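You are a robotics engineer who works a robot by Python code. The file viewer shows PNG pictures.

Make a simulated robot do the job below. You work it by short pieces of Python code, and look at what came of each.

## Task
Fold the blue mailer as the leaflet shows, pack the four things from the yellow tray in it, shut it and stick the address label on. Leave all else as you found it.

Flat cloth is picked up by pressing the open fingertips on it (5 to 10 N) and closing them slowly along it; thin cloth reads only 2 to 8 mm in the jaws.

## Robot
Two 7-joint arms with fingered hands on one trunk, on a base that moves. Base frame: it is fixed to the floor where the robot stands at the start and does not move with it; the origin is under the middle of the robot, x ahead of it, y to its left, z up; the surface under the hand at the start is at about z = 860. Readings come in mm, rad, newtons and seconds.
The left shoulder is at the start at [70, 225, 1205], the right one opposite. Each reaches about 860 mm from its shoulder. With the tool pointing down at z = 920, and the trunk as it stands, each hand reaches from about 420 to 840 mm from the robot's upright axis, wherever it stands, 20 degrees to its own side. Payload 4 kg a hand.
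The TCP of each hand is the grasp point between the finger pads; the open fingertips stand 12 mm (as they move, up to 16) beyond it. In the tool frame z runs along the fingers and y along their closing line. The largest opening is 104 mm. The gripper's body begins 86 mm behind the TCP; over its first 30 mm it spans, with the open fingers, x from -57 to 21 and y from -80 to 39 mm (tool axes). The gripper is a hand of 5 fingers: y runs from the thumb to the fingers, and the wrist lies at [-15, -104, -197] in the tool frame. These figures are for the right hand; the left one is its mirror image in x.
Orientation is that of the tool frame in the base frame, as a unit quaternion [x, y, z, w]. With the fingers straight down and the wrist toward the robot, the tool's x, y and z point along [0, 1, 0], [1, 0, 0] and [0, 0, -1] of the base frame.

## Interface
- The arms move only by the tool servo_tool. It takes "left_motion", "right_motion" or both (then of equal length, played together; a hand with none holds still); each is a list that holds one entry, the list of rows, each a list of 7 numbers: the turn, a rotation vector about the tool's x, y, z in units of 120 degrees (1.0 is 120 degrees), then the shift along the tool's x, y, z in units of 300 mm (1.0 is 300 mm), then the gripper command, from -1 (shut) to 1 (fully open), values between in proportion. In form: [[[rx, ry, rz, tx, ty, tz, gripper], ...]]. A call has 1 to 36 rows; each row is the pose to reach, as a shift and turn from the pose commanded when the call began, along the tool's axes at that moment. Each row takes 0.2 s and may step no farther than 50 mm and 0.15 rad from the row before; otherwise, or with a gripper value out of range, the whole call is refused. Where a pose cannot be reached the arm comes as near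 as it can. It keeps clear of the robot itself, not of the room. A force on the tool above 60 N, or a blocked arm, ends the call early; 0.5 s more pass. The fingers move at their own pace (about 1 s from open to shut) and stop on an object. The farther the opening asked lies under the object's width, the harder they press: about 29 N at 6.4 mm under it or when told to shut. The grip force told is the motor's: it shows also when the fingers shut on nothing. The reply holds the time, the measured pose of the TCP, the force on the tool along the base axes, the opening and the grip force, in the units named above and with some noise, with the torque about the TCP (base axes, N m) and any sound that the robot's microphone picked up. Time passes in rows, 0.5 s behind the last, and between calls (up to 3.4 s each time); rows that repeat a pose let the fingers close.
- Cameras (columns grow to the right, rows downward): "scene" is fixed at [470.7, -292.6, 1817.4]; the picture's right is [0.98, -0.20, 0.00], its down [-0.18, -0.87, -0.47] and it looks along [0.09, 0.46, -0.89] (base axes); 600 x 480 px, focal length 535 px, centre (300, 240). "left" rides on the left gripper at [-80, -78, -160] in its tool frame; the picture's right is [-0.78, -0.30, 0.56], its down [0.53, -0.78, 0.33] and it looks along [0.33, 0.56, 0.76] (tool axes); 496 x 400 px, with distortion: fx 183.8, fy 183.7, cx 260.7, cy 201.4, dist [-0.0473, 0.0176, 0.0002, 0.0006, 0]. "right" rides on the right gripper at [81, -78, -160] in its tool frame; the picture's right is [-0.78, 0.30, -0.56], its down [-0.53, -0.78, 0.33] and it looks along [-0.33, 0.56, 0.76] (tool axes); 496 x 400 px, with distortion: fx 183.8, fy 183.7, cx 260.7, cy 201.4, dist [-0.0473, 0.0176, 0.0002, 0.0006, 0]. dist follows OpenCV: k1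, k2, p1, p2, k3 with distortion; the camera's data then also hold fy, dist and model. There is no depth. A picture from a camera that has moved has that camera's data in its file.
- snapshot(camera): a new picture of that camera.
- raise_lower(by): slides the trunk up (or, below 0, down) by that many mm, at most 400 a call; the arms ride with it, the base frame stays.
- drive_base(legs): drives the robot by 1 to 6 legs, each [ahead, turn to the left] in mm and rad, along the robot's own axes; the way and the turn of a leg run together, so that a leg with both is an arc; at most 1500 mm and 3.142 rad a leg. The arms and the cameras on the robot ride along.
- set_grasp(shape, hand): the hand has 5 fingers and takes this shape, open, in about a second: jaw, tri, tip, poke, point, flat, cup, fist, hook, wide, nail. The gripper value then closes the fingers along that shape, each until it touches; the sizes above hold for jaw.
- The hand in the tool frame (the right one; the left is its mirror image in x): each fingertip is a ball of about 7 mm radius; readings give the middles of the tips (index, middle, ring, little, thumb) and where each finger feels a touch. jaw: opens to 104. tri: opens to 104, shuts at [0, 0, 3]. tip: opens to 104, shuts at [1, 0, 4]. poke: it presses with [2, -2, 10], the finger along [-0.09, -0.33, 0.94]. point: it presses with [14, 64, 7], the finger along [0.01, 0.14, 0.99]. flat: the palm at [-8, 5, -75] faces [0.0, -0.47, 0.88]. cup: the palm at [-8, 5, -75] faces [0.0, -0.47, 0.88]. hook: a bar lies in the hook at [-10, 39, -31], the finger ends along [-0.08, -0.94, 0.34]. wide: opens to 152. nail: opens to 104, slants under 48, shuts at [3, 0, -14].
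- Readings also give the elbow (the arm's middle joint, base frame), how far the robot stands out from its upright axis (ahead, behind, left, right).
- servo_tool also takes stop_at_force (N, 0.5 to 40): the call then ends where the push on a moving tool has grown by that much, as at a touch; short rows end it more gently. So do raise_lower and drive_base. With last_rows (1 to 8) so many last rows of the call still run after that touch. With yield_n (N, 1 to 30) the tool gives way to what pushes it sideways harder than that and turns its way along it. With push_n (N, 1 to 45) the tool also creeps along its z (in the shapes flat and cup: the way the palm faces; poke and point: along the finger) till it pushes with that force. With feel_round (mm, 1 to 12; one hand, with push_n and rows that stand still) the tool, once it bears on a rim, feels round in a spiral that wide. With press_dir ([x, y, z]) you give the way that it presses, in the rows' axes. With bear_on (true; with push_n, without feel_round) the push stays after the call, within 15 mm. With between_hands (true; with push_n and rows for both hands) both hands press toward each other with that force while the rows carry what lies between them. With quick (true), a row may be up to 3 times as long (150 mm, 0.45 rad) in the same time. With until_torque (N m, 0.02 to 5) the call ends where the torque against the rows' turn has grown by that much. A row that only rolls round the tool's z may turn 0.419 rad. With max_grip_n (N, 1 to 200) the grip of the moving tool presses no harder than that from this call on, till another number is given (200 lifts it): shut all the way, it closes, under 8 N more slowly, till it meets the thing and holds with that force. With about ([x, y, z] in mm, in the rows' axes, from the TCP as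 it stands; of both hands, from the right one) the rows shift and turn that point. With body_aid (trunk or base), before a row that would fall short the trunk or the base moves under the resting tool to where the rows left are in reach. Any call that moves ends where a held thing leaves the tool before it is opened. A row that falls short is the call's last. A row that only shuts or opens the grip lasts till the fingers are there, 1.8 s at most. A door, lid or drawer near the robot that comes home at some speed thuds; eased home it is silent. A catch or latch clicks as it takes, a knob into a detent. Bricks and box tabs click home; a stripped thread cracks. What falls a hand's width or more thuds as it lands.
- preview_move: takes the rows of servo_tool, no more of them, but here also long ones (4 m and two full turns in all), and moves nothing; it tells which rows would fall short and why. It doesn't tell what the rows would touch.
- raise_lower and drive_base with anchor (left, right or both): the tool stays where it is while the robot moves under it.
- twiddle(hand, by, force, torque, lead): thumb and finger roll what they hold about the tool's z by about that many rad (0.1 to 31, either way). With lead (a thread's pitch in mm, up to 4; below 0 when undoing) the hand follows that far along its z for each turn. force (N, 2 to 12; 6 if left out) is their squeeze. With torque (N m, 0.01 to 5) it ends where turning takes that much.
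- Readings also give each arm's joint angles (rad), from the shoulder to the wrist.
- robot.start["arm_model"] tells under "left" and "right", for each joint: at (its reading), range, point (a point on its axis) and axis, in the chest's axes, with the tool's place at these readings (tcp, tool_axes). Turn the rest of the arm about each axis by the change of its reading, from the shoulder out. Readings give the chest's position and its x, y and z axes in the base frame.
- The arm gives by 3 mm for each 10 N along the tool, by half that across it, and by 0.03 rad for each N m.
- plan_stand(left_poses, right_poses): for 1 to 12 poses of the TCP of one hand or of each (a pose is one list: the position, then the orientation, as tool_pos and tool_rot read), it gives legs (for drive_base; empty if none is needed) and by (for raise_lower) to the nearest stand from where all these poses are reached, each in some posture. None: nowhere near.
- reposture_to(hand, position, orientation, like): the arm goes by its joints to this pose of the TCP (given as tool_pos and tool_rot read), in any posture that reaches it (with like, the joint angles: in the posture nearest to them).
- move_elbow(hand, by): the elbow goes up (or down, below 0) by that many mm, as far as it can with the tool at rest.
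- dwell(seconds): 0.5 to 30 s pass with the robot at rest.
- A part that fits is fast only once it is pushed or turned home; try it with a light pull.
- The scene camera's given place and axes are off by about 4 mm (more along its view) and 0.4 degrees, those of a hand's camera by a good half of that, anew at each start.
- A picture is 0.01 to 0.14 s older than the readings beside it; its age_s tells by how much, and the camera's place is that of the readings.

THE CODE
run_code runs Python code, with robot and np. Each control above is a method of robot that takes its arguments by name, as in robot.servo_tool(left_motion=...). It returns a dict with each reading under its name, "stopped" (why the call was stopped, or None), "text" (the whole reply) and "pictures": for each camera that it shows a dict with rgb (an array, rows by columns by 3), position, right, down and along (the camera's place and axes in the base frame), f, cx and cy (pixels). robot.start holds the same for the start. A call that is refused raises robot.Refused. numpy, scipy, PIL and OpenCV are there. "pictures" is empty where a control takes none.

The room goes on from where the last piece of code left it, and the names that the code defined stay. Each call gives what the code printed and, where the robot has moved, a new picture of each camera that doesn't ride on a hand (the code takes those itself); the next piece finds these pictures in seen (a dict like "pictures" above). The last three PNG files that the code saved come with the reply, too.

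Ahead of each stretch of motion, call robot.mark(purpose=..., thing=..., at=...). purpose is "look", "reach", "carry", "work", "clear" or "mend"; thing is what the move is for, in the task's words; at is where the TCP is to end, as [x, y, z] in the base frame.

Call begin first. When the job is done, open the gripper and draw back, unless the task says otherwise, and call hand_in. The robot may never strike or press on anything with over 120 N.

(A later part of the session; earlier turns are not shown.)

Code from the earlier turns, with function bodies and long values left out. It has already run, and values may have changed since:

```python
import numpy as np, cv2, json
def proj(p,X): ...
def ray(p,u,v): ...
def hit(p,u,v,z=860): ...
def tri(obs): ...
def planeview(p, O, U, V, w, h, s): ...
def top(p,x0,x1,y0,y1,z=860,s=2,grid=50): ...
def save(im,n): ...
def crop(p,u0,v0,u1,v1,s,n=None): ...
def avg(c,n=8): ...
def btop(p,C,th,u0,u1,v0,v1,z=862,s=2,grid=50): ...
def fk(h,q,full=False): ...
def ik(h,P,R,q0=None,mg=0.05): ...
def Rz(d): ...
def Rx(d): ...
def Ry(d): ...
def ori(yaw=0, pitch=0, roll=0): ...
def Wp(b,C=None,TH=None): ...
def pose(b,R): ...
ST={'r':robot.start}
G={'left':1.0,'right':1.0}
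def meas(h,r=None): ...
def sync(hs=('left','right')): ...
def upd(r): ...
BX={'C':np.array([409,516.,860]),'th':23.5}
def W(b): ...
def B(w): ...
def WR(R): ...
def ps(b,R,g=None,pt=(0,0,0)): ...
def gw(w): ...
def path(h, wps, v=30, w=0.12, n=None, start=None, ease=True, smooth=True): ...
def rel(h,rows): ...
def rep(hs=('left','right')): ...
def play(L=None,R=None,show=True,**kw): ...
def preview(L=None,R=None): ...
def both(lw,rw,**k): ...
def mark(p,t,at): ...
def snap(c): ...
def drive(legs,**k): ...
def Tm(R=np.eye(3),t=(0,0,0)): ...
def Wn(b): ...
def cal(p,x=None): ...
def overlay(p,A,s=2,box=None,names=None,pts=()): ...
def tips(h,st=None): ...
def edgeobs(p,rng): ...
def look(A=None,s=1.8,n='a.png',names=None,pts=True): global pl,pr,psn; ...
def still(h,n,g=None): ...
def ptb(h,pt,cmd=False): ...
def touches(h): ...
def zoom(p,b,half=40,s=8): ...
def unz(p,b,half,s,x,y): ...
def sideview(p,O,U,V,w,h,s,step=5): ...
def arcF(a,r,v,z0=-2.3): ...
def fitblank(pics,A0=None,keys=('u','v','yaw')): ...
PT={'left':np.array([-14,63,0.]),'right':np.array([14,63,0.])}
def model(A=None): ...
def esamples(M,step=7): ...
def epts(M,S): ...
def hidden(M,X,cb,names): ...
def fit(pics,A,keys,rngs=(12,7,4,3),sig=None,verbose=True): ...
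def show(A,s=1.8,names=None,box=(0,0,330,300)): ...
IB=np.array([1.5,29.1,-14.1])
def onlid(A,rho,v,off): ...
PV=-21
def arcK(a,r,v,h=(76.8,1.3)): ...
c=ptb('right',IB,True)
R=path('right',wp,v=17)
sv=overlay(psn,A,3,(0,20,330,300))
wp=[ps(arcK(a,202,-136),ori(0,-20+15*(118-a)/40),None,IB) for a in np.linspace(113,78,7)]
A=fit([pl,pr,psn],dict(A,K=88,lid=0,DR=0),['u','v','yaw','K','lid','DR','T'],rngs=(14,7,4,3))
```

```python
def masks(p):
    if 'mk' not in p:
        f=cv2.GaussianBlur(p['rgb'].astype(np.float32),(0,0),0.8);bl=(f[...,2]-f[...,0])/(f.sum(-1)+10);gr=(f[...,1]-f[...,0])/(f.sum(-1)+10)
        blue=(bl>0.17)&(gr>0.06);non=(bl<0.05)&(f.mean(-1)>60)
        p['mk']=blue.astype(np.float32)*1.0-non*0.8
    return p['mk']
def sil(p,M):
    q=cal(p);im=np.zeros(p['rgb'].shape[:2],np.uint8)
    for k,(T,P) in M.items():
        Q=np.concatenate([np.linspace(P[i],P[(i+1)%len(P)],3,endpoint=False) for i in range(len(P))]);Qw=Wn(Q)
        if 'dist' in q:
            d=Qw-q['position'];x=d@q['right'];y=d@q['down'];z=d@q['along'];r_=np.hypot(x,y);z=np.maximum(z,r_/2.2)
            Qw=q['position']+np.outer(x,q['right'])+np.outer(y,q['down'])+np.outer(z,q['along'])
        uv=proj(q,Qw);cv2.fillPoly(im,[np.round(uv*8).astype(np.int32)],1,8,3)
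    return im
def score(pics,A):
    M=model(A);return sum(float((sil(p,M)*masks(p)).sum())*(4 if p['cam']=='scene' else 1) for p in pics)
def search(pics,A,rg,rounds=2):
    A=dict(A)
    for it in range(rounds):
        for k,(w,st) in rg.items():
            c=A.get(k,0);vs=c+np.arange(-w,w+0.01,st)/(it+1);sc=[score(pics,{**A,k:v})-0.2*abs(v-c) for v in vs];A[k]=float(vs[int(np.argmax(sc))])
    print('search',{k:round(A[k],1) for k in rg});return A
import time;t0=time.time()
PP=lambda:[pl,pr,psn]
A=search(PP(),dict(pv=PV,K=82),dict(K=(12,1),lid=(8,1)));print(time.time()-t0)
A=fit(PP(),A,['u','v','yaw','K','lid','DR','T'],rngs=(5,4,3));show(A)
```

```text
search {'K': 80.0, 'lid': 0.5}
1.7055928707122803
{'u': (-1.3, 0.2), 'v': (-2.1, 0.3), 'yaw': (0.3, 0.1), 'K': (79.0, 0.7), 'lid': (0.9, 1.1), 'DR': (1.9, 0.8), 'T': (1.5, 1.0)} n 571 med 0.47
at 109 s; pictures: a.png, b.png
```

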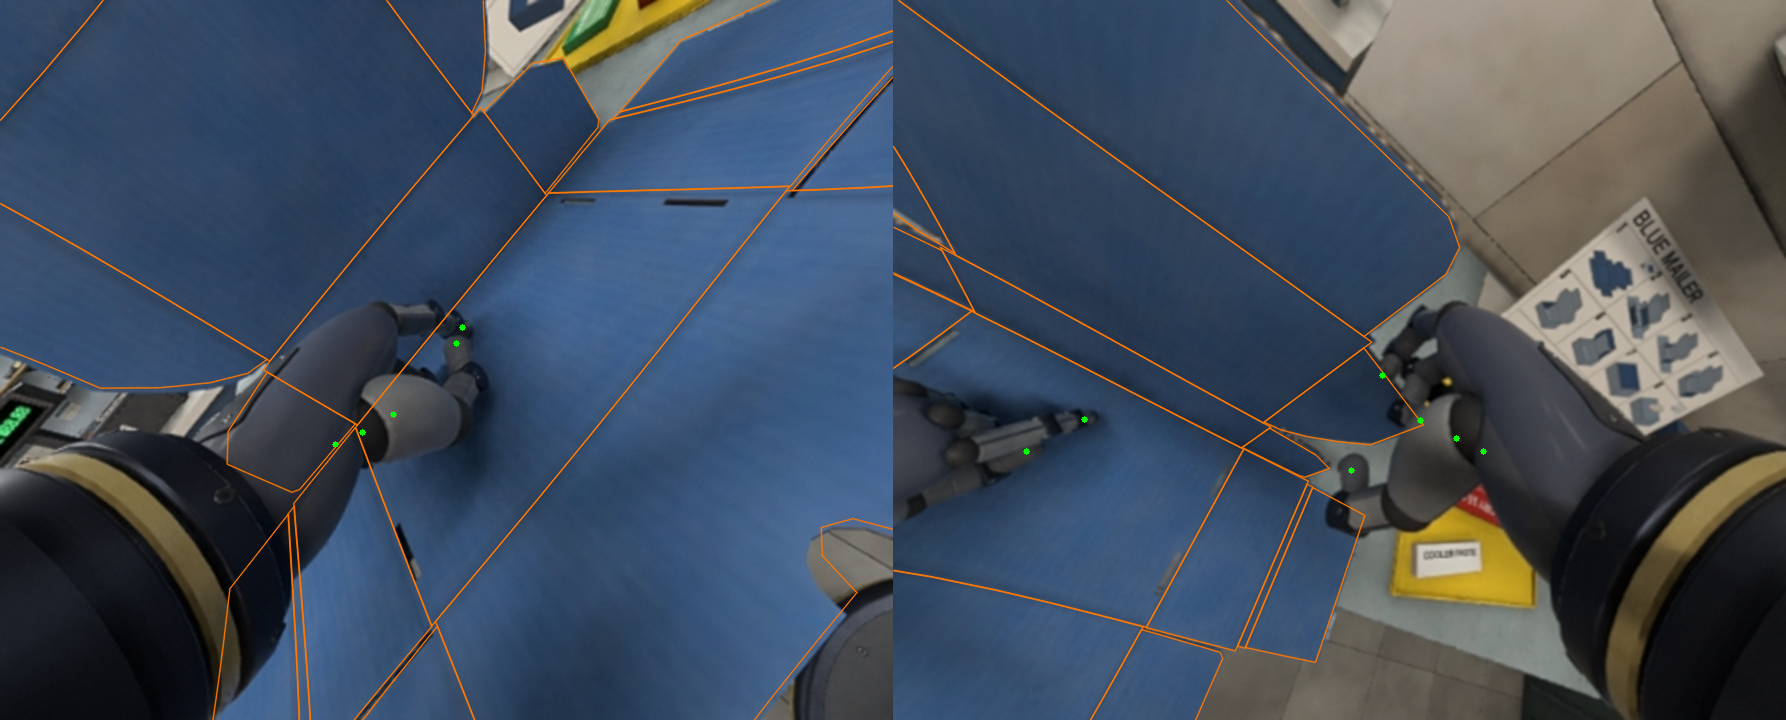

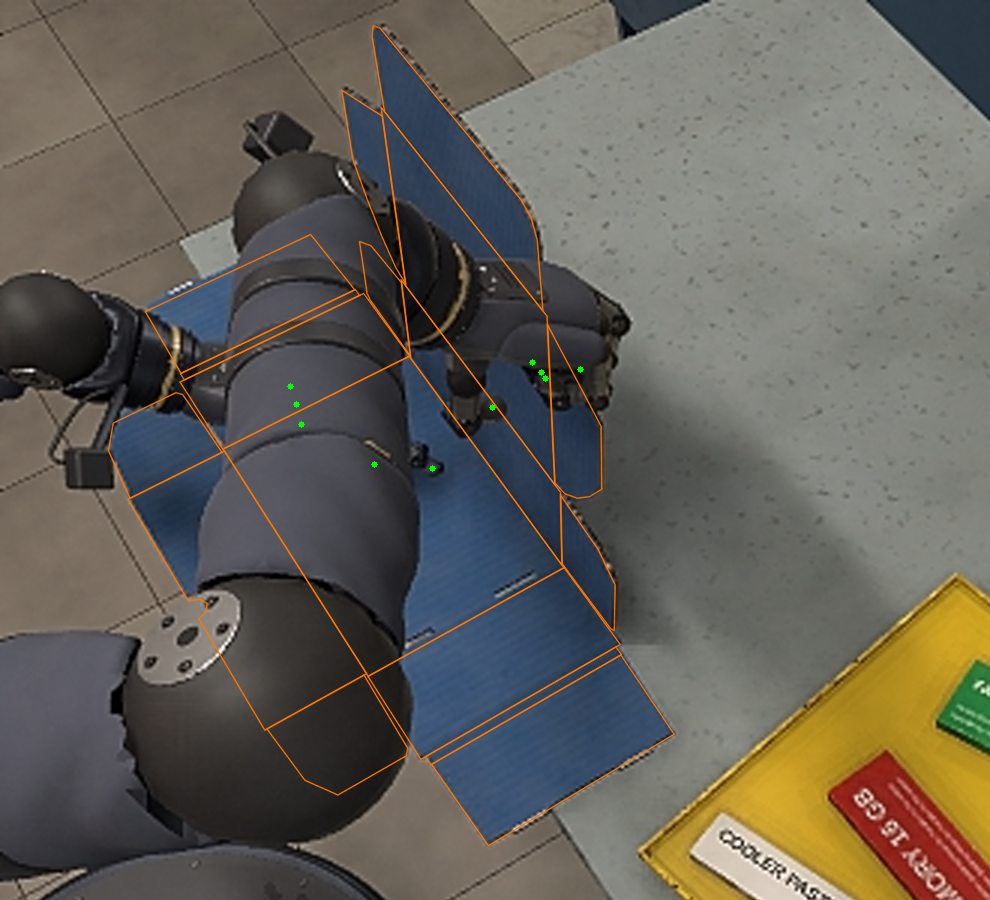

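```python
BX['C']=W([-1,-1.5,0]);A.update(u=0,v=0)
mark('reach','blue mailer: hold the left flap',W([50,225,7]))
L=path('left',[ps([32,25,32],ori(-28,12),1.0,PT['left']),ps([40,200,35],ori(-50,10),1.0,PT['left']),ps([48,225,22],ori(-50,10),1.0,PT['left']),ps([48,225,8],ori(-50,10),1.0,PT['left'])],v=25)
r=play(L=L,show=False)
r=play(L=still('left',4),push_n=14,bear_on=True,show=False)
mark('work','blue mailer: back wall',W(arcK(131,201,-135)))
wp=[ps(arcK(a,201,-134.5),ori(0,-5-25*(a-78)/53),None,IB) for a in np.linspace(84,131,9)]
R=path('right',wp,v=20)
preview(R=R)
r=play(R=R);touches('right')
look();A=search(PP(),dict(A,K=123,lid=13,DR=5,T=0),dict(K=(8,1),lid=(6,1)));A=fit(PP(),A,['u','v','yaw','K','lid'],rngs=(4,3));sv=overlay(psn,A,3,(0,20,330,300))
mark('clear','blue mailer: back wall',W(arcK(82,202,-135)))
wp=[ps(arcK(a,201,-134.5),ori(0,-5-25*(a-78)/53),None,IB) for a in np.linspace(125,81,7)]
r=play(R=path('right',wp,v=22));touches('right')
look();A=search(PP(),dict(A,K=86,lid=0,DR=0),dict(K=(8,1),lid=(6,1)));A=fit(PP(),A,['u','v','yaw','K','lid','DR','T'],rngs=(4,3));show(A);save(sv,'c.png')
```

```text
every row is in reach
right fingertips at the last pose, as now bent (base frame): [[255.0, 308.0, 1014.0], [248.0, 295.0, 1059.0], [256.0, 281.0, 1068.0], [263.0, 271.0, 1074.0], [209.0, 289.0, 1045.0]]
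t 116.3 ['left_still pressing with: 14', 'left_touch: [[-15.2, 63.9, 3.8], -, -, -, -]', 'right_touch: [[4.6, 25.7, -5.6], -, -, -, -]', "right joints allow a turn about the tool's z of: [2.269, -4.014]"]
L box[ 22.7  279.21  -3.8 ] err[ 1.48 -1.62  0.4 ] rot[-0.1  -0.05 -0.16] F[-2.63  0.48 14.6 ] w96.1 gf0.0 {'left_touch': [[-15.2, 63.9, 3.8], None, None, None, None]}
R box[ -86.1  -135.47  155.3 ] err[ 1.22  0.53 -0.04] rot[0.21 0.39 0.05] F[1.77 0.33 0.4 ] w43.3 gf0.1 {'right_touch': [[4.6, 25.7, -5.6], None, None, None, None]}
 touch right 0 [4.6, 25.7, -5.6] [ -61.05 -130.93  147.23]
search {'K': 125.0, 'lid': 12.5}
{'u': (-4.1, 0.1), 'v': (4.7, 0.3), 'yaw': (-0.9, 0.1), 'K': (124.8, 0.4), 'lid': (11.0, 0.5)} n 518 med 0.43
t 118.8 ['left_still pressing with: 14', 'left_touch: [[-13.6, 62.4, 4.1], -, -, -, -]', "right joints allow a turn about the tool's z of: [2.443, -3.665]"]
L box[ 22.82 279.49  -3.3 ] err[ 1.6  -1.34  0.9 ] rot[-0.16  0.06 -0.25] F[-2.07  1.   13.  ] w0.0 gf0.0 {'left_touch': [[-13.6, 62.4, 4.1], None, None, None, None]}
R box[  79.4  -135.98  190.6 ] err[1.65 0.02 1.53] rot[ 0.32  0.23 -0.  ] F[-0.78 -0.54  0.7 ] w44.1 gf0.1 {}
search {'K': 85.5, 'lid': 0.5}
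{'u': (-6.2, 0.2), 'v': (7.2, 0.3), 'yaw': (-0.8, 0.0), 'K': (83.6, 0.4), 'lid': (2.1, 0.8), 'DR': (3.0, 0.7), 'T': (-0.2, 1.1)} n 605 med 0.48
at 119 s; pictures: scene, a.png, b.png, c.png
```

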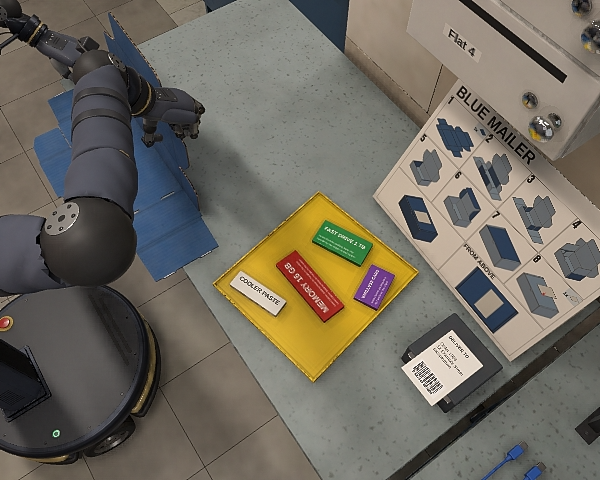

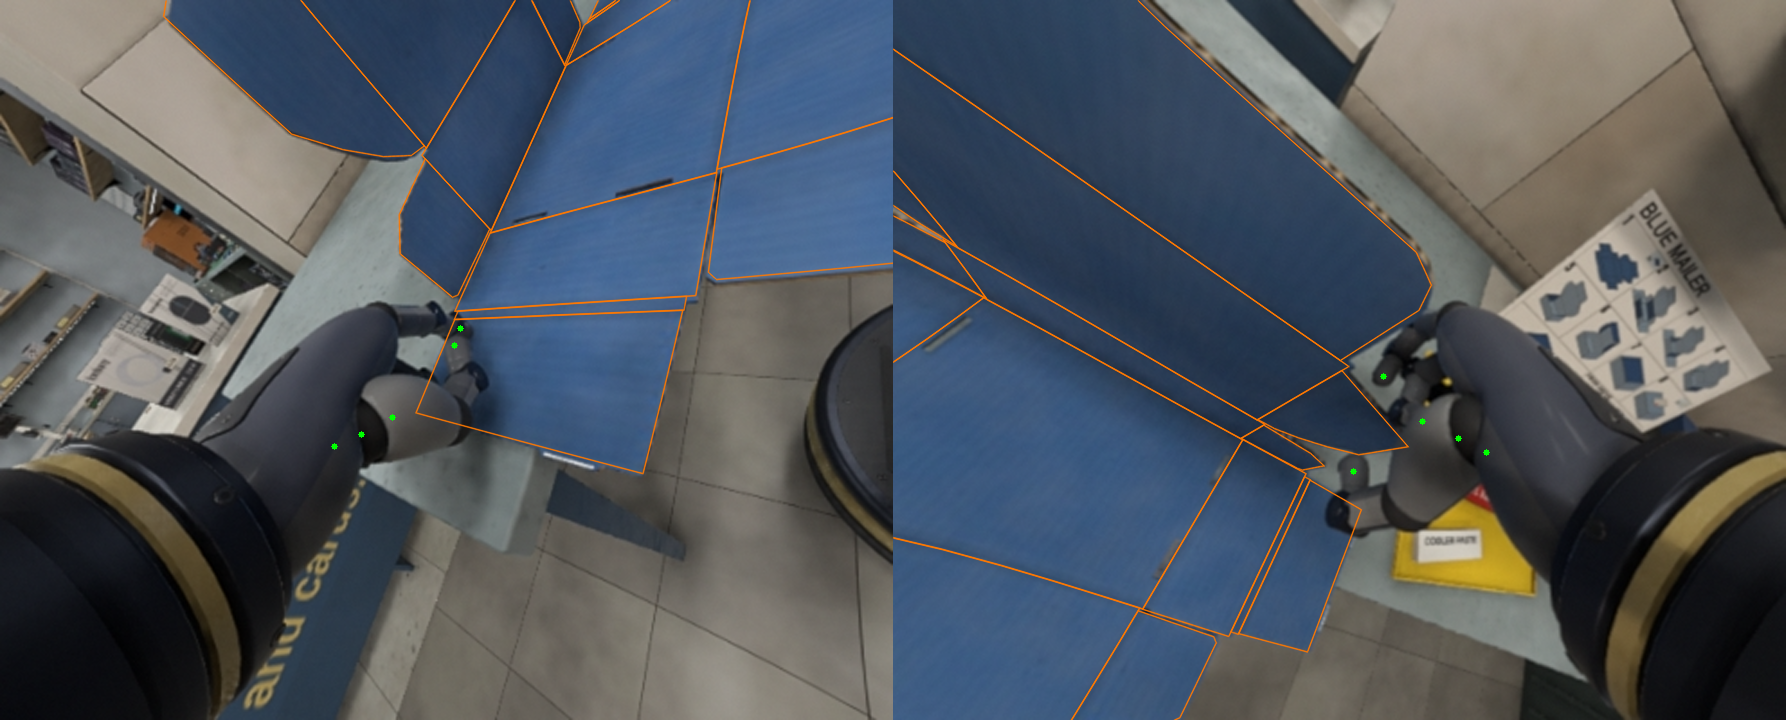

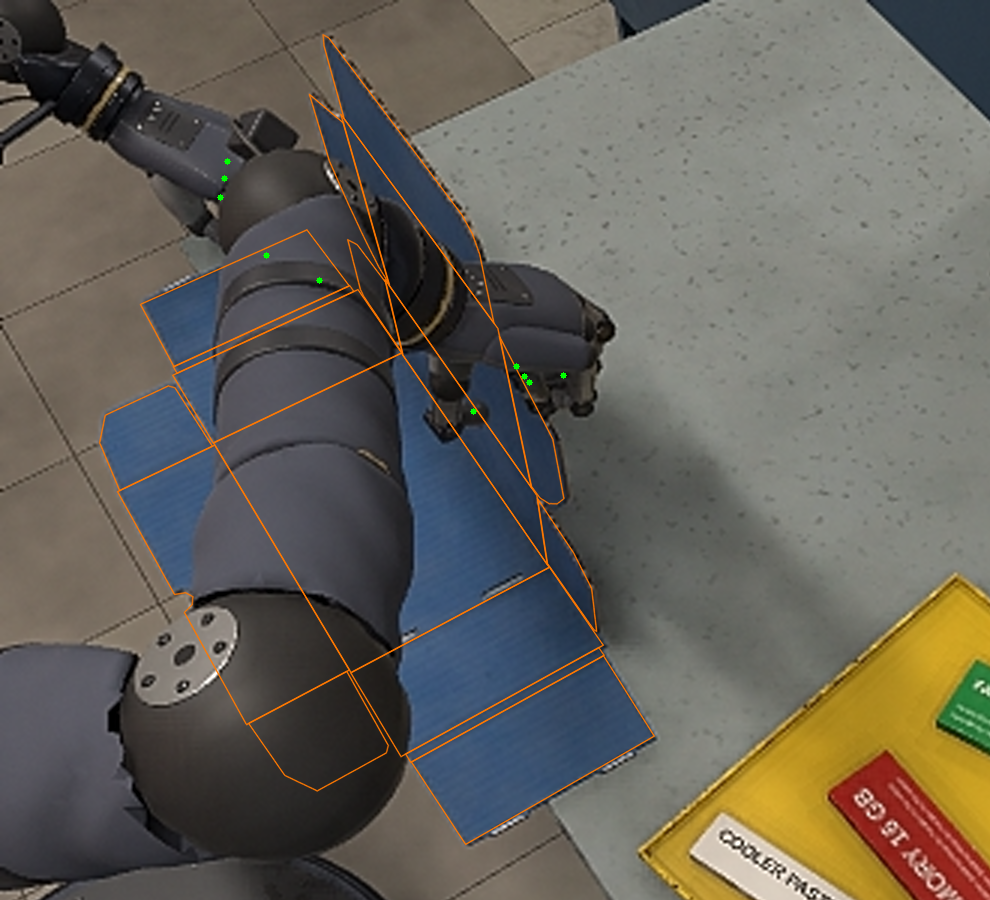

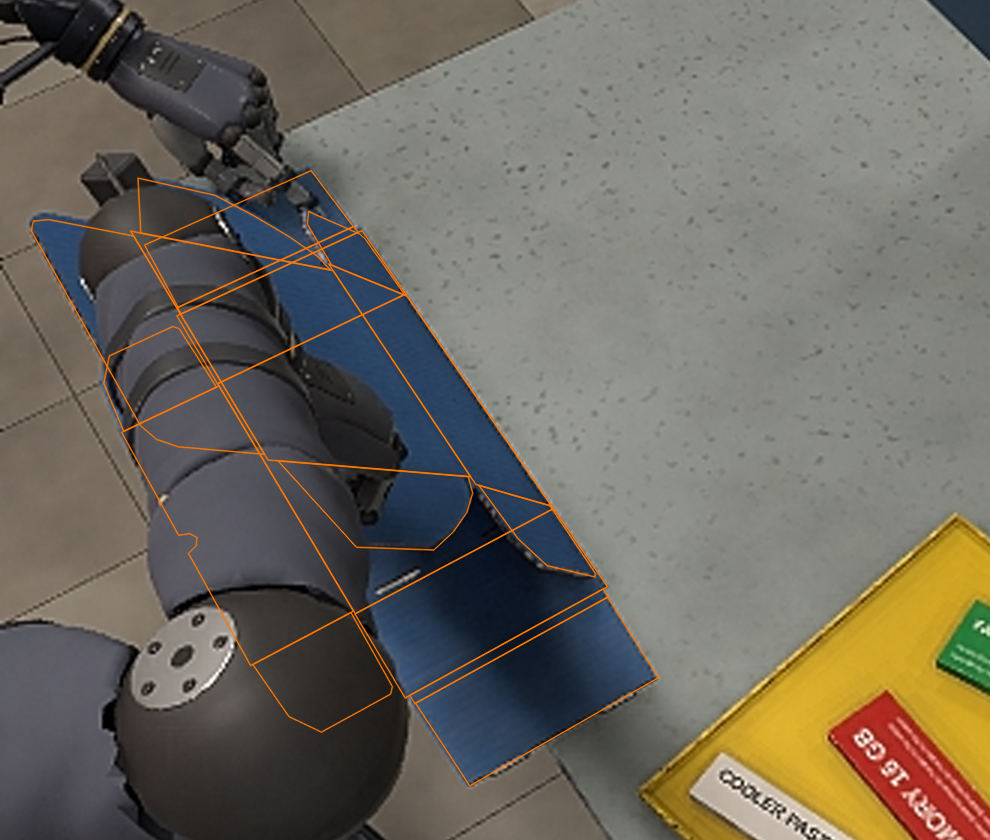

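```python
def rebase(A):
    BX['C']=W([A.get('u',0),A.get('v',0),0]);BX['th']+=A.get('yaw',0)
    A['pv']=A.get('pv',0)-A.get('u',0);A.update(u=0,v=0,yaw=0);return A
A=rebase(A);A.update(lid=1,DR=1,T=0,K=84.5)
def onp(A,name,x,y,off): return (model(A)[name][0]@[x,y,-off,1])[:3]
TBALL=np.array([1.1,-30.2,-15.0])
mark('clear','blue mailer: back wall',W([-20,-235,170]))
L,R=both([ps([50,222,50],ori(-60,10),1.0,PT['left'])],[ps([115,-225,205],ori(0,-5),None,IB),ps([30,-235,170],ori(15,5),None,IB)])
r=play(L,R,show=False)
mark('reach','blue mailer: front wall',W([-130,-50,0]))
r=drive([[-80,0]]);print(B([*r['robot x, y, heading'][:2],0]))
L,R=both([ps([0,160,50],ori(-90,10),1.0,PT['left']),ps([0,50,35],ori(-90,10),1.0,PT['left']),ps([0,48,12],ori(-90,10),1.0,PT['left'])],
         [ps([-175,-120,70],ori(35,22),None,TBALL),ps([-172,-66,5],ori(35,27),None,TBALL),ps([-166,-65,-11],ori(35,27),None,TBALL)])
preview(L,R)
r=play(L,R)
r=play(L=still('left',6),push_n=20,bear_on=True);touches('left')
look();A=fit(PP(),A,['u','v','yaw','K','lid','F'],rngs=(6,4,3));show(A)
```

```text
None [-215.6, 235.5, 0.407] 123.1
[-509.01  -29.67 -860.  ]
right hand would fall short: row 2, 3, 4, 5, 6, 7, 8, 9, 10, 11, 12 (row 2: joint 4 at its end (1 is at the shoulder); short by 19.0 mm and 0.052 rad; another posture of the arm reaches the last pose; with body_aid the robot looks for a place from which the rows are in reach)
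left fingertips at the last pose, as now bent (base frame): [[224.0, 503.0, 873.0], [216.0, 583.0, 917.0], [229.0, 593.0, 922.0], [240.0, 599.0, 927.0], [207.0, 534.0, 894.0]]
right fingertips at the last pose, as now bent (base frame): [[142.0, 378.0, 876.0], [125.0, 336.0, 890.0], [136.0, 321.0, 897.0], [143.0, 312.0, 902.0], [113.0, 333.0, 850.0]]
t 123.9 ['right hand out of reach, approached as far as the arm can: row 2 (row 2: joint 4 at its end (1 is at the shoulder); short by 18.0 mm and 0.052 rad)', "left joints allow a turn about the tool's z of: [2.443, -2.269]", "right joints allow a turn about the tool's z of: [0.0, -4.014]"]
L box[-30.74 263.83  34.  ] err[-44.74 153.78  32.94] rot[  1.49   3.24 -22.33] F[-0.67 -0.05  0.9 ] w0.0 gf0.0 {}
R box[ -81.7  -230.96  142.4 ] err[  56.05 -184.4   153.05] rot[20.53 -5.14 17.86] F[-0.78 -0.33  0.4 ] w44.1 gf0.1 {}
t 125.5 ['left_mean force: [0.35, 0.11, 0.06]', 'left_still pressing with: 20', 'left_touch: [[-14.4, 62.2, 6.0], -, -, -, -]', 'right_mean force: [0.07, -0.01, -0.08]', "left joints allow a turn about the tool's z of: [2.443, -2.269]"]
L box[-27.75 254.58  -0.3 ] err[0. 0. 0.] rot[0. 0. 0.] F[-0.38  0.91  2.3 ] w0.0 gf0.0 {'left_touch': [[-14.4, 62.2, 6.0], None, None, None, None]}
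R box[ -81.89 -230.88  142.9 ] err[  55.86 -184.32  153.55] rot[20.53 -5.14 17.86] F[-0.71 -0.14  0.  ] w44.1 gf0.0 {}
 touch left 0 [-14.4, 62.2, 6.0] [-16.97 191.46   3.1 ]
{'u': (0.0, 0.1), 'v': (5.0, 0.2), 'yaw': (0.4, 0.0), 'K': (83.9, 0.3), 'lid': (1.2, 0.5), 'F': (-2.2, 0.9)} n 1177 med 0.45
at 125 s; pictures: scene, a.png, b.png
```

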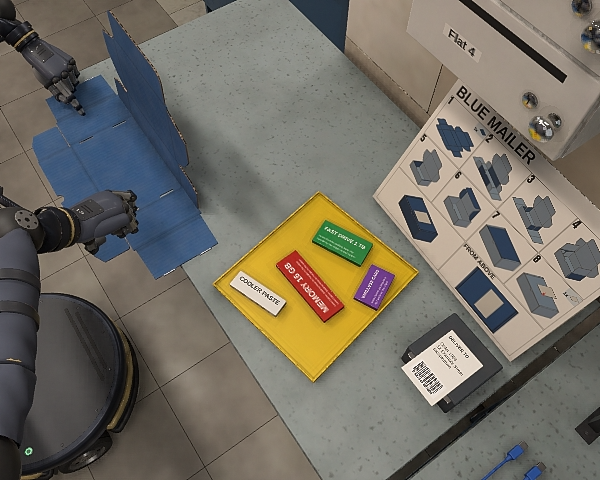

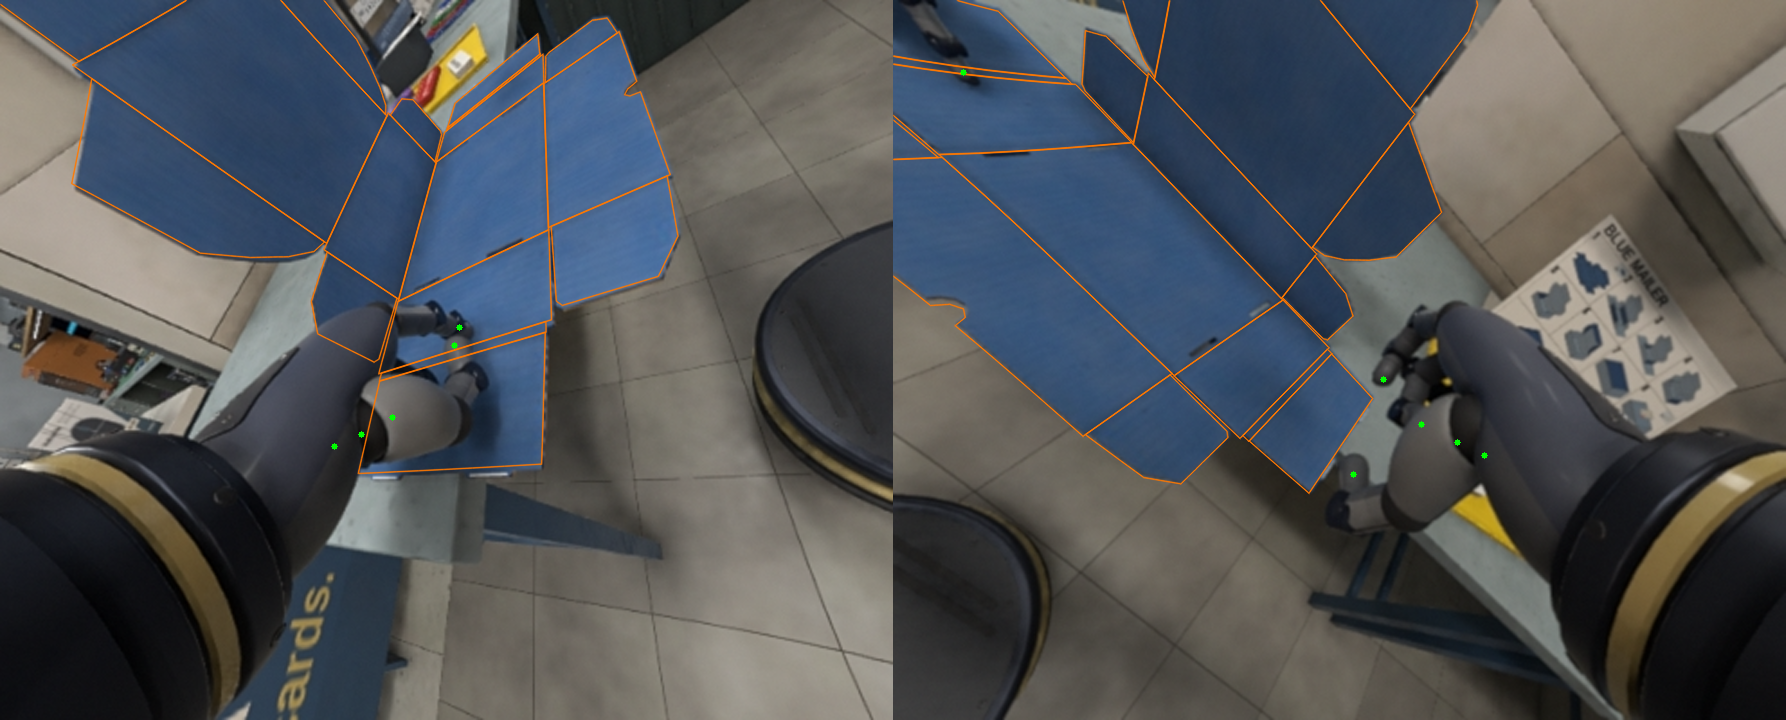

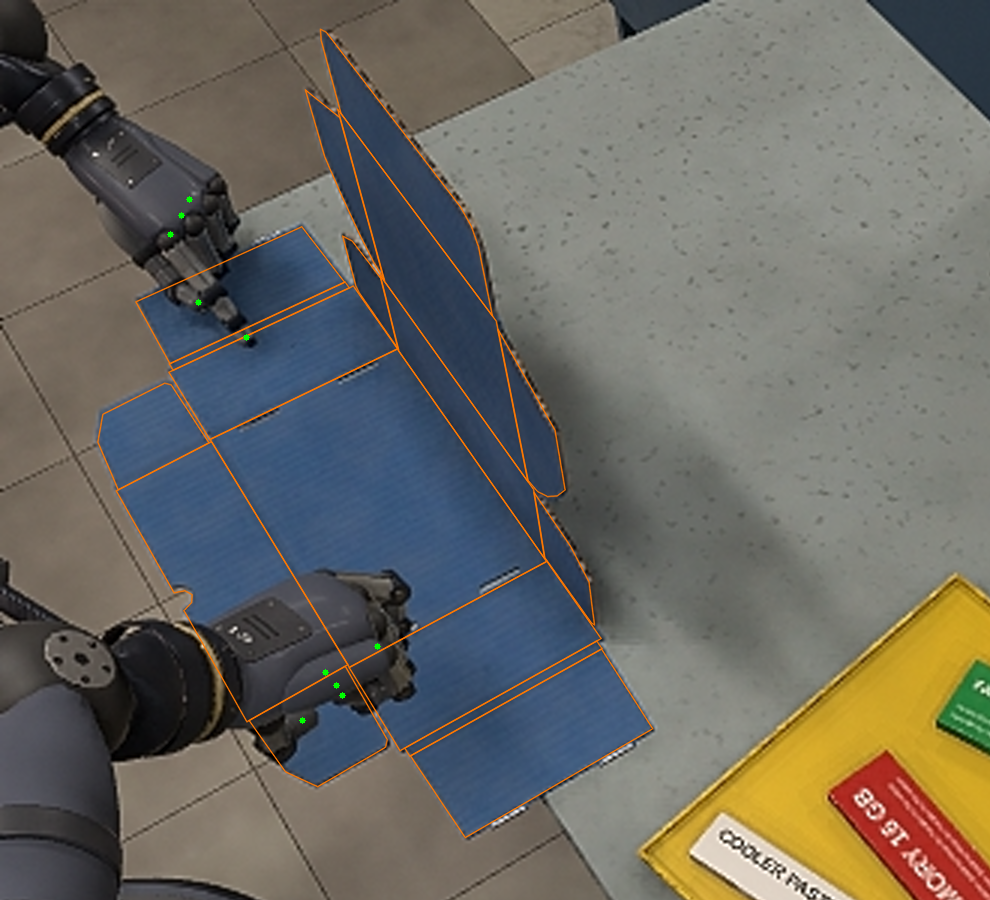

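```python
A=rebase(A)
_play=play
class Short(Exception): pass
def check(L=None,R=None):
    ok=True
    rows={h:x for h,x in (('left',L),('right',R)) if x};N=max(len(x) for x in rows.values());st=max(1,int(np.ceil(N/35)))
    a={}
    for h,x in rows.items():
        x=x+[x[-1]]*(N-len(x));a[h+'_motion']=rel(h,x[st-1::st]+([x[-1]] if N%st else []))
    t=robot.preview_move(**a)['text'].split('\n')
    t=[l for l in t if 'fingertips at the last' not in l]
    if not all('every row is in reach' in l for l in t): print('PREVIEW:',t);return False
    return True
def play(L=None,R=None,show=True,chk=True,**kw):
    if chk and not check(L,R): raise Short('not moved')
    r=_play(L,R,show,**kw)
    if 'out of reach' in r['text']:
        sync();print([l for l in r['text'].split('\n') if 'out of reach' in l]);raise Short('fell short')
    return r
sync()
def wdist(h,rows):
    r=ST['r'];ch=np.array(r['chest position']);ax=np.array(r['chest axes']);sh=ch+70*ax[0]+(225 if h=='left' else -225)*ax[1]
    return np.round([np.linalg.norm(P+R@[15 if h=='left' else -15,-104,-197]-sh) for P,R,g in rows])
mark('reach','blue mailer: front wall',W([-130,-50,0]))
L,R=both([ps([-12,185,35],ori(-80,10),1.0,PT['left']),ps([4,55,32],ori(-90,10),1.0,PT['left']),ps([4,48,11],ori(-90,10),1.0,PT['left'])],
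         [ps([-95,-190,70],ori(22,8),None,TBALL),ps([-160,-90,35],ori(35,22),None,TBALL),ps([-173,-66,8],ori(35,27),None,TBALL),ps([-166,-65,-11],ori(35,27),None,TBALL)])
print(wdist('right',R))
r=play(L,R)
r=play(L=still('left',6),push_n=20,bear_on=True);touches('left');print(r['right_joint angles'],r['right_elbow'])
look();A=fit(PP(),A,['u','v','yaw','K','lid','F'],rngs=(6,4,3));show(A)
```

```text
[240. 246. 255. 264. 265. 258. 252. 249. 252. 262. 277. 288.]
t 128.3 ['left_touch: [[-13.5, 61.6, 5.9], -, -, -, -]', "left joints allow a turn about the tool's z of: [2.094, -2.618]", "right joints allow a turn about the tool's z of: [1.92, -3.491]"]
L box[ 17.84 110.62  -1.6 ] err[-0.16  0.58 -1.66] rot[ 0.22 -0.23  0.06] F[-0.14  0.71  0.4 ] w0.0 gf0.0 {'left_touch': [[-13.5, 61.6, 5.9], None, None, None, None]}
R box[-138.21  -45.72   -8.2 ] err[-0.46  0.84  2.45] rot[-0.2   0.09 -0.34] F[ 0.03  0.85 -0.2 ] w44.1 gf0.0 {}
t 130.0 ['left_mean force: [-1.73, 4.08, 11.39]', 'left_still pressing with: 20', 'left_touch: [[-14.6, 65.3, 2.3], -, -, -, -]', 'right_mean force: [0.08, 0.11, -0.03]', "left joints allow a turn about the tool's z of: [2.094, -2.618]"]
L box[ 19.26 107.3   -8.2 ] err[0. 0. 0.] rot[0. 0. 0.] F[-0.51  3.69 15.1 ] w0.0 gf0.1 {'left_touch': [[-14.6, 65.3, 2.3], None, None, None, None]}
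R box[-140.52  -44.52   -8.8 ] err[-2.77  2.04  1.85] rot[-0.23 -0.02 -0.37] F[ 0.86 -0.8  -0.9 ] w44.1 gf0.1 {}
 touch left 0 [-14.6, 65.3, 2.3] [ 4.52 43.07  3.59]
[1.145, 0.667, -2.147, 2.342, -0.475, -1.213, 1.723] [235.4, -18.0, 1081.4]
{'u': (0.2, 0.1), 'v': (-4.6, 0.2), 'yaw': (0.1, 0.0), 'K': (83.8, 0.3), 'lid': (0.7, 0.5), 'F': (-0.0, 0.3)} n 941 med 0.45
at 130 s; pictures: scene, a.png, b.png
```

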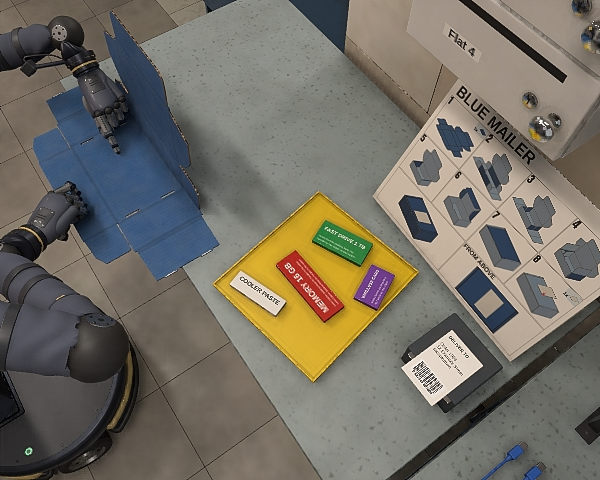

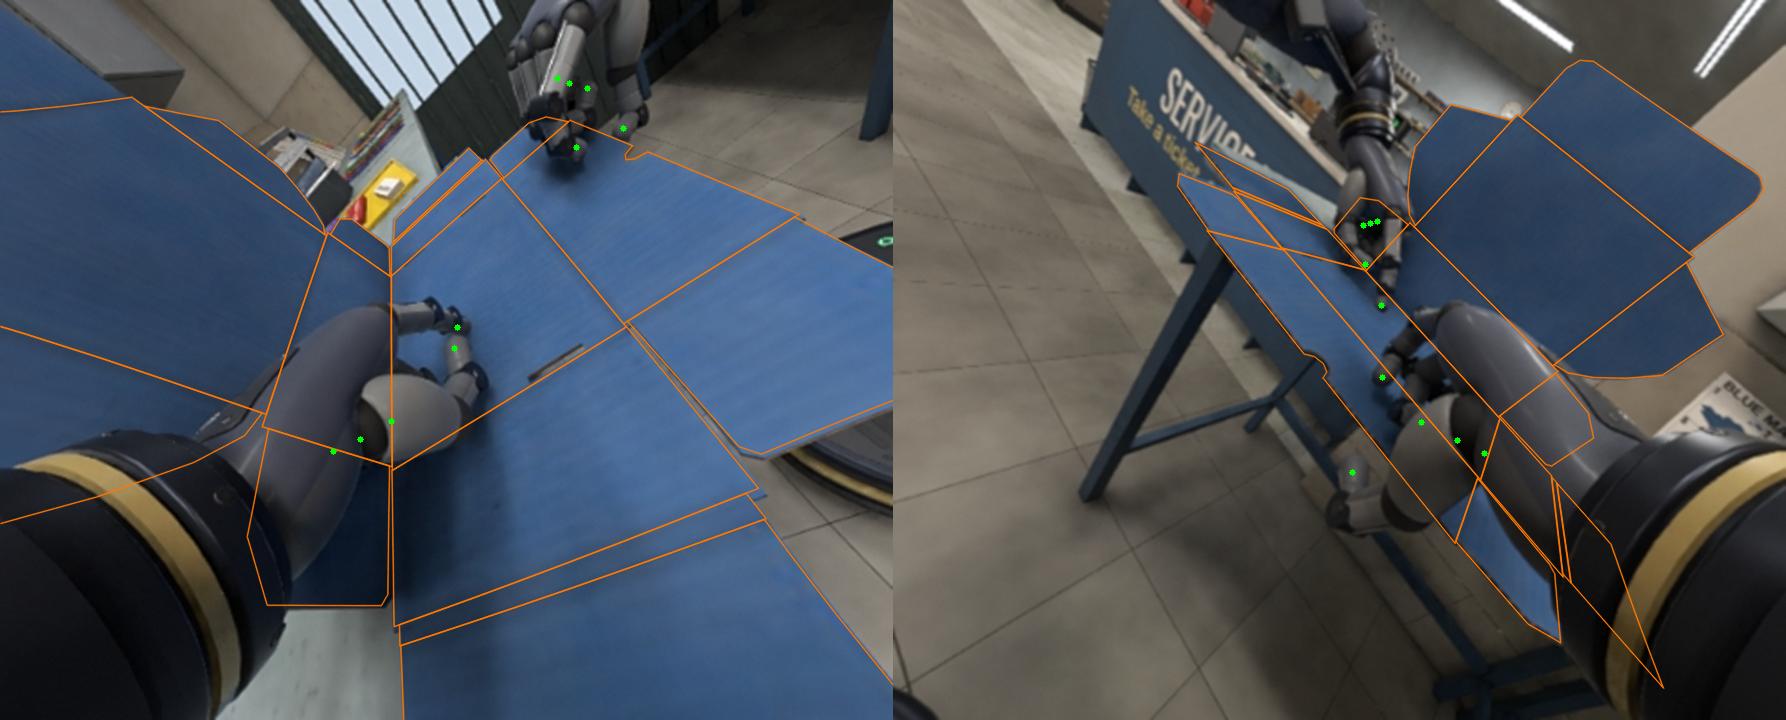

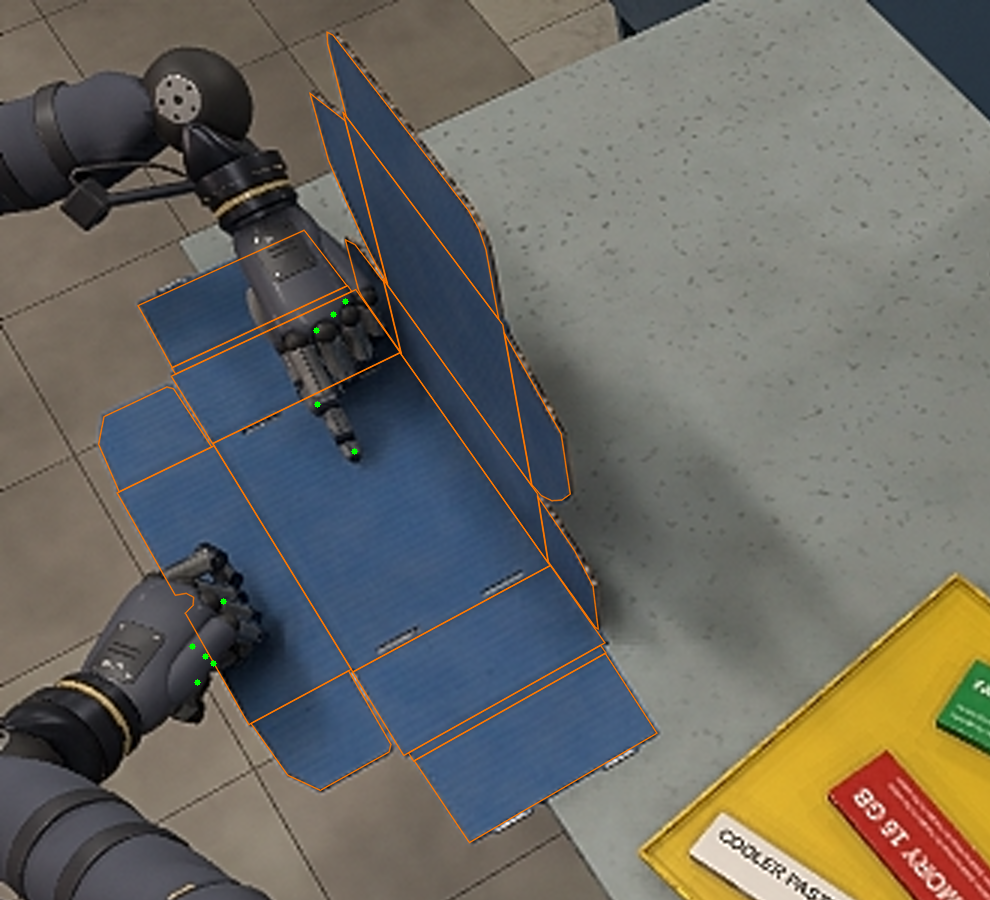

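```python
A=rebase(A);A['F']=0
def fw(a,rho=65.5,off=9.3,v=-62): return onp(dict(F=a),'F',v,rho,off)
print(fw(0),fw(90),fw(131))
pit=lambda a: np.interp(a,[0,40,131],[27,22,-3])
mark('work','blue mailer: front wall',W(fw(131)))
wp=[ps(fw(0,off=12),ori(35,27),None,TBALL)]+[ps(fw(a),ori(35,pit(a)),None,TBALL) for a in np.linspace(8,131,14)]
R=path('right',wp,v=9);print(len(R),wdist('right',R))
r=play(R=R);touches('right');touches('left')
look();A=search(PP(),dict(A,F=128),dict(F=(20,2)));A=fit(PP(),A,['u','v','yaw','K','F','FL','FR'],rngs=(6,4,3));show(A)
```

```text
[-142.3   -62.     -8.05] [-86.1  -62.    66.75] [-40.85 -62.    56.78]
21 [290. 294. 297. 296. 291. 285. 280. 277. 276. 278. 282. 289. 298. 309. 320. 333. 346. 360. 373. 383. 389.]
t 134.5 ['left_still pressing with: 20', 'left_touch: [[-14.1, 63.2, 4.2], -, -, -, -]', 'right_touch: [-, -, -, -, [-2.2, -24.7, -6.8]]', "right joints allow a turn about the tool's z of: [2.269, -0.349]"]
L box[ 17.32 107.24  -6.5 ] err[-1.86 -4.64  1.7 ] rot[-0.61  0.13 -0.12] F[ 1.16  1.46 20.1 ] w0.0 gf0.0 {'left_touch': [[-14.1, 63.2, 4.2], None, None, None, None]}
R box[-20.76 -42.24  44.7 ] err[-4.61  3.81  4.48] rot[-0.07  0.23 -0.13] F[-4.19  0.36  1.6 ] w44.0 gf0.0 {'right_touch': [None, None, None, None, [-2.2, -24.7, -6.8]]}
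 touch right 4 [-2.2, -24.7, -6.8] [-39.37 -58.06  52.74]
 touch left 0 [-14.1, 63.2, 4.2] [ 3.14 44.73  3.63]
search {'F': 151.0}
{'u': (2.6, 0.1), 'v': (0.8, 0.3), 'yaw': (0.6, 0.0), 'K': (84.1, 0.1), 'F': (138.7, 0.7), 'FL': (-4.5, 0.6), 'FR': (-5.5, 0.8)} n 785 med 0.52
at 135 s; pictures: scene, a.png, b.png
```

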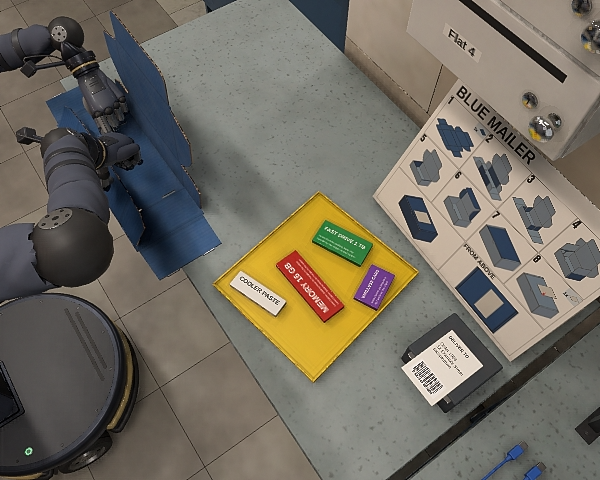

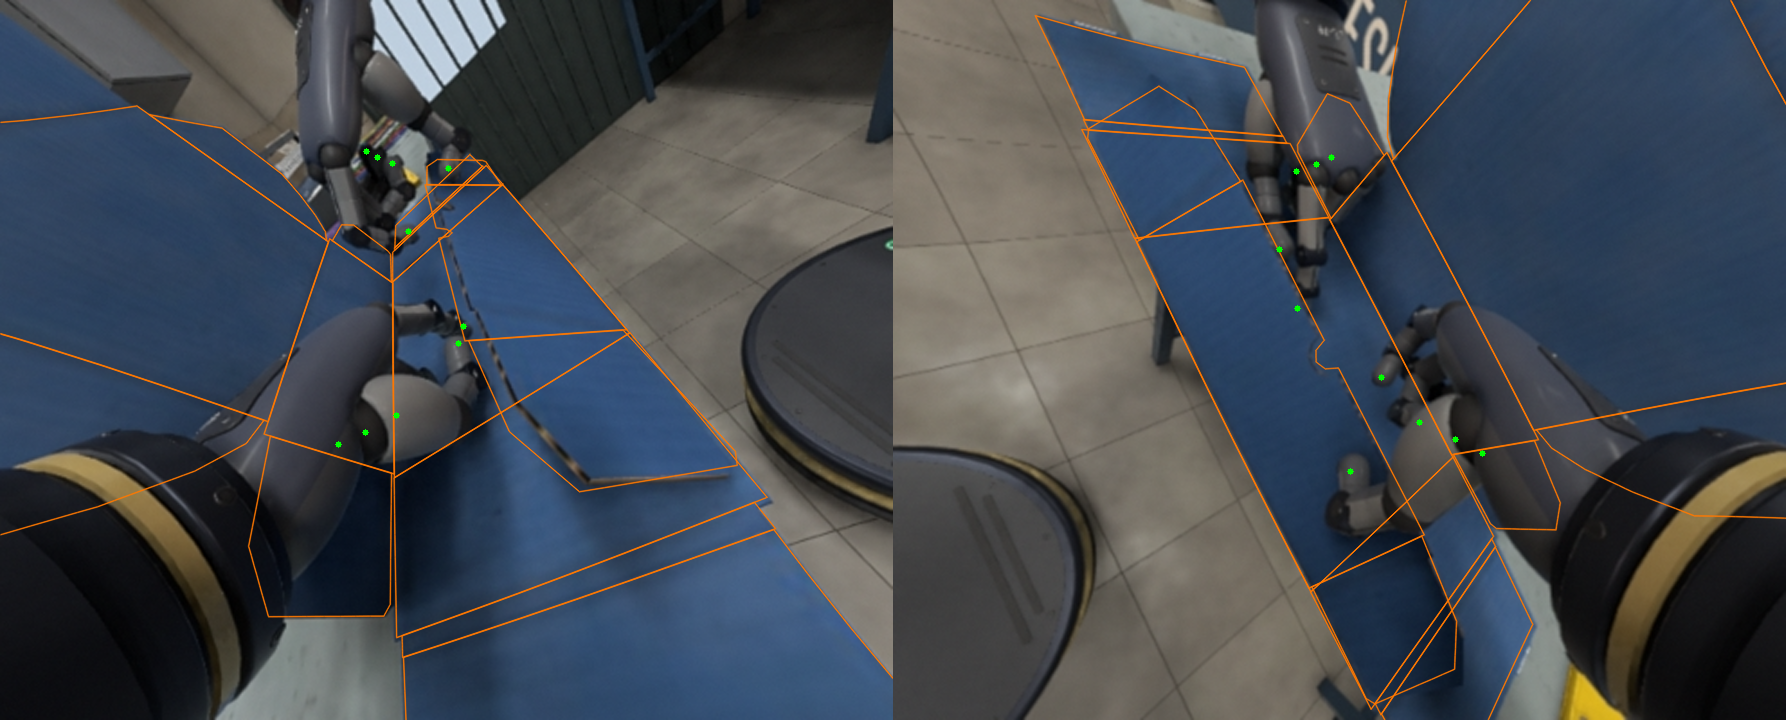

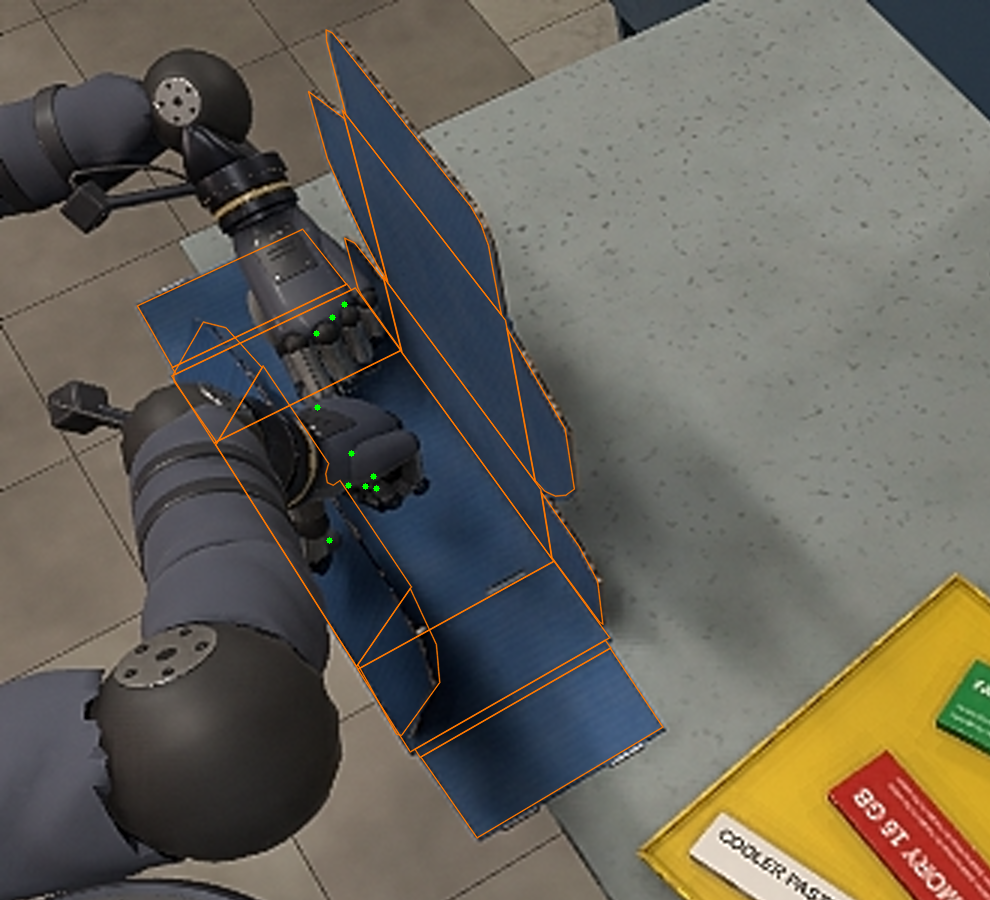

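```python
A=fit(PP(),dict(A,F=126,FL=0,FR=0),['u','v','yaw','F'],rngs=(4,3))
c=ptb('right',TBALL,True)
R=[ps(c+[2.5,0,-2],ori(35,-3),G['right'],TBALL),ps(c+[5,0,-4.5],ori(35,-3),G['right'],TBALL),ps(c+[5,0,-4.5],ori(35,-3),G['right'],TBALL)]
R+=path('right',[ps(fw(a)+[2,0,0],ori(35,pit(a)),None,TBALL) for a in [120,105,90,78]],v=14,start=R[-1])
r=play(R=R);touches('right');sync(['right'])
look();A=search(PP(),dict(A,F=87),dict(F=(10,1)));A=fit(PP(),A,['u','v','yaw','K','F','FL','FR'],rngs=(5,4,3));show(A)
```

```text
{'u': (2.6, 0.1), 'v': (0.9, 0.2), 'yaw': (0.6, 0.0), 'F': (127.7, 0.3)} n 838 med 0.51
t 137.6 ['left_still pressing with: 20', 'left_touch: [[-15.4, 63.4, 4.2], -, -, -, -]', "right joints allow a turn about the tool's z of: [1.745, -1.047]"]
L box[ 18.71 106.43  -8.  ] err[-0.46 -5.45  0.2 ] rot[-0.7  -0.02 -0.02] F[-0.18  2.14 21.2 ] w0.0 gf0.1 {'left_touch': [[-15.4, 63.4, 4.2], None, None, None, None]}
R box[-70.6  -41.46  56.  ] err[-0.41  2.75  1.26] rot[ 0.01  0.12 -0.2 ] F[-0.04 -0.85  0.4 ] w43.9 gf0.1 {}
search {'F': 88.0}
{'u': (1.8, 0.1), 'v': (-0.9, 0.2), 'yaw': (0.6, 0.0), 'K': (84.0, 0.1), 'F': (88.2, 0.2), 'FL': (-0.3, 0.2), 'FR': (0.1, 0.4)} n 937 med 0.5
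at 138 s; pictures: scene, a.png, b.png
```

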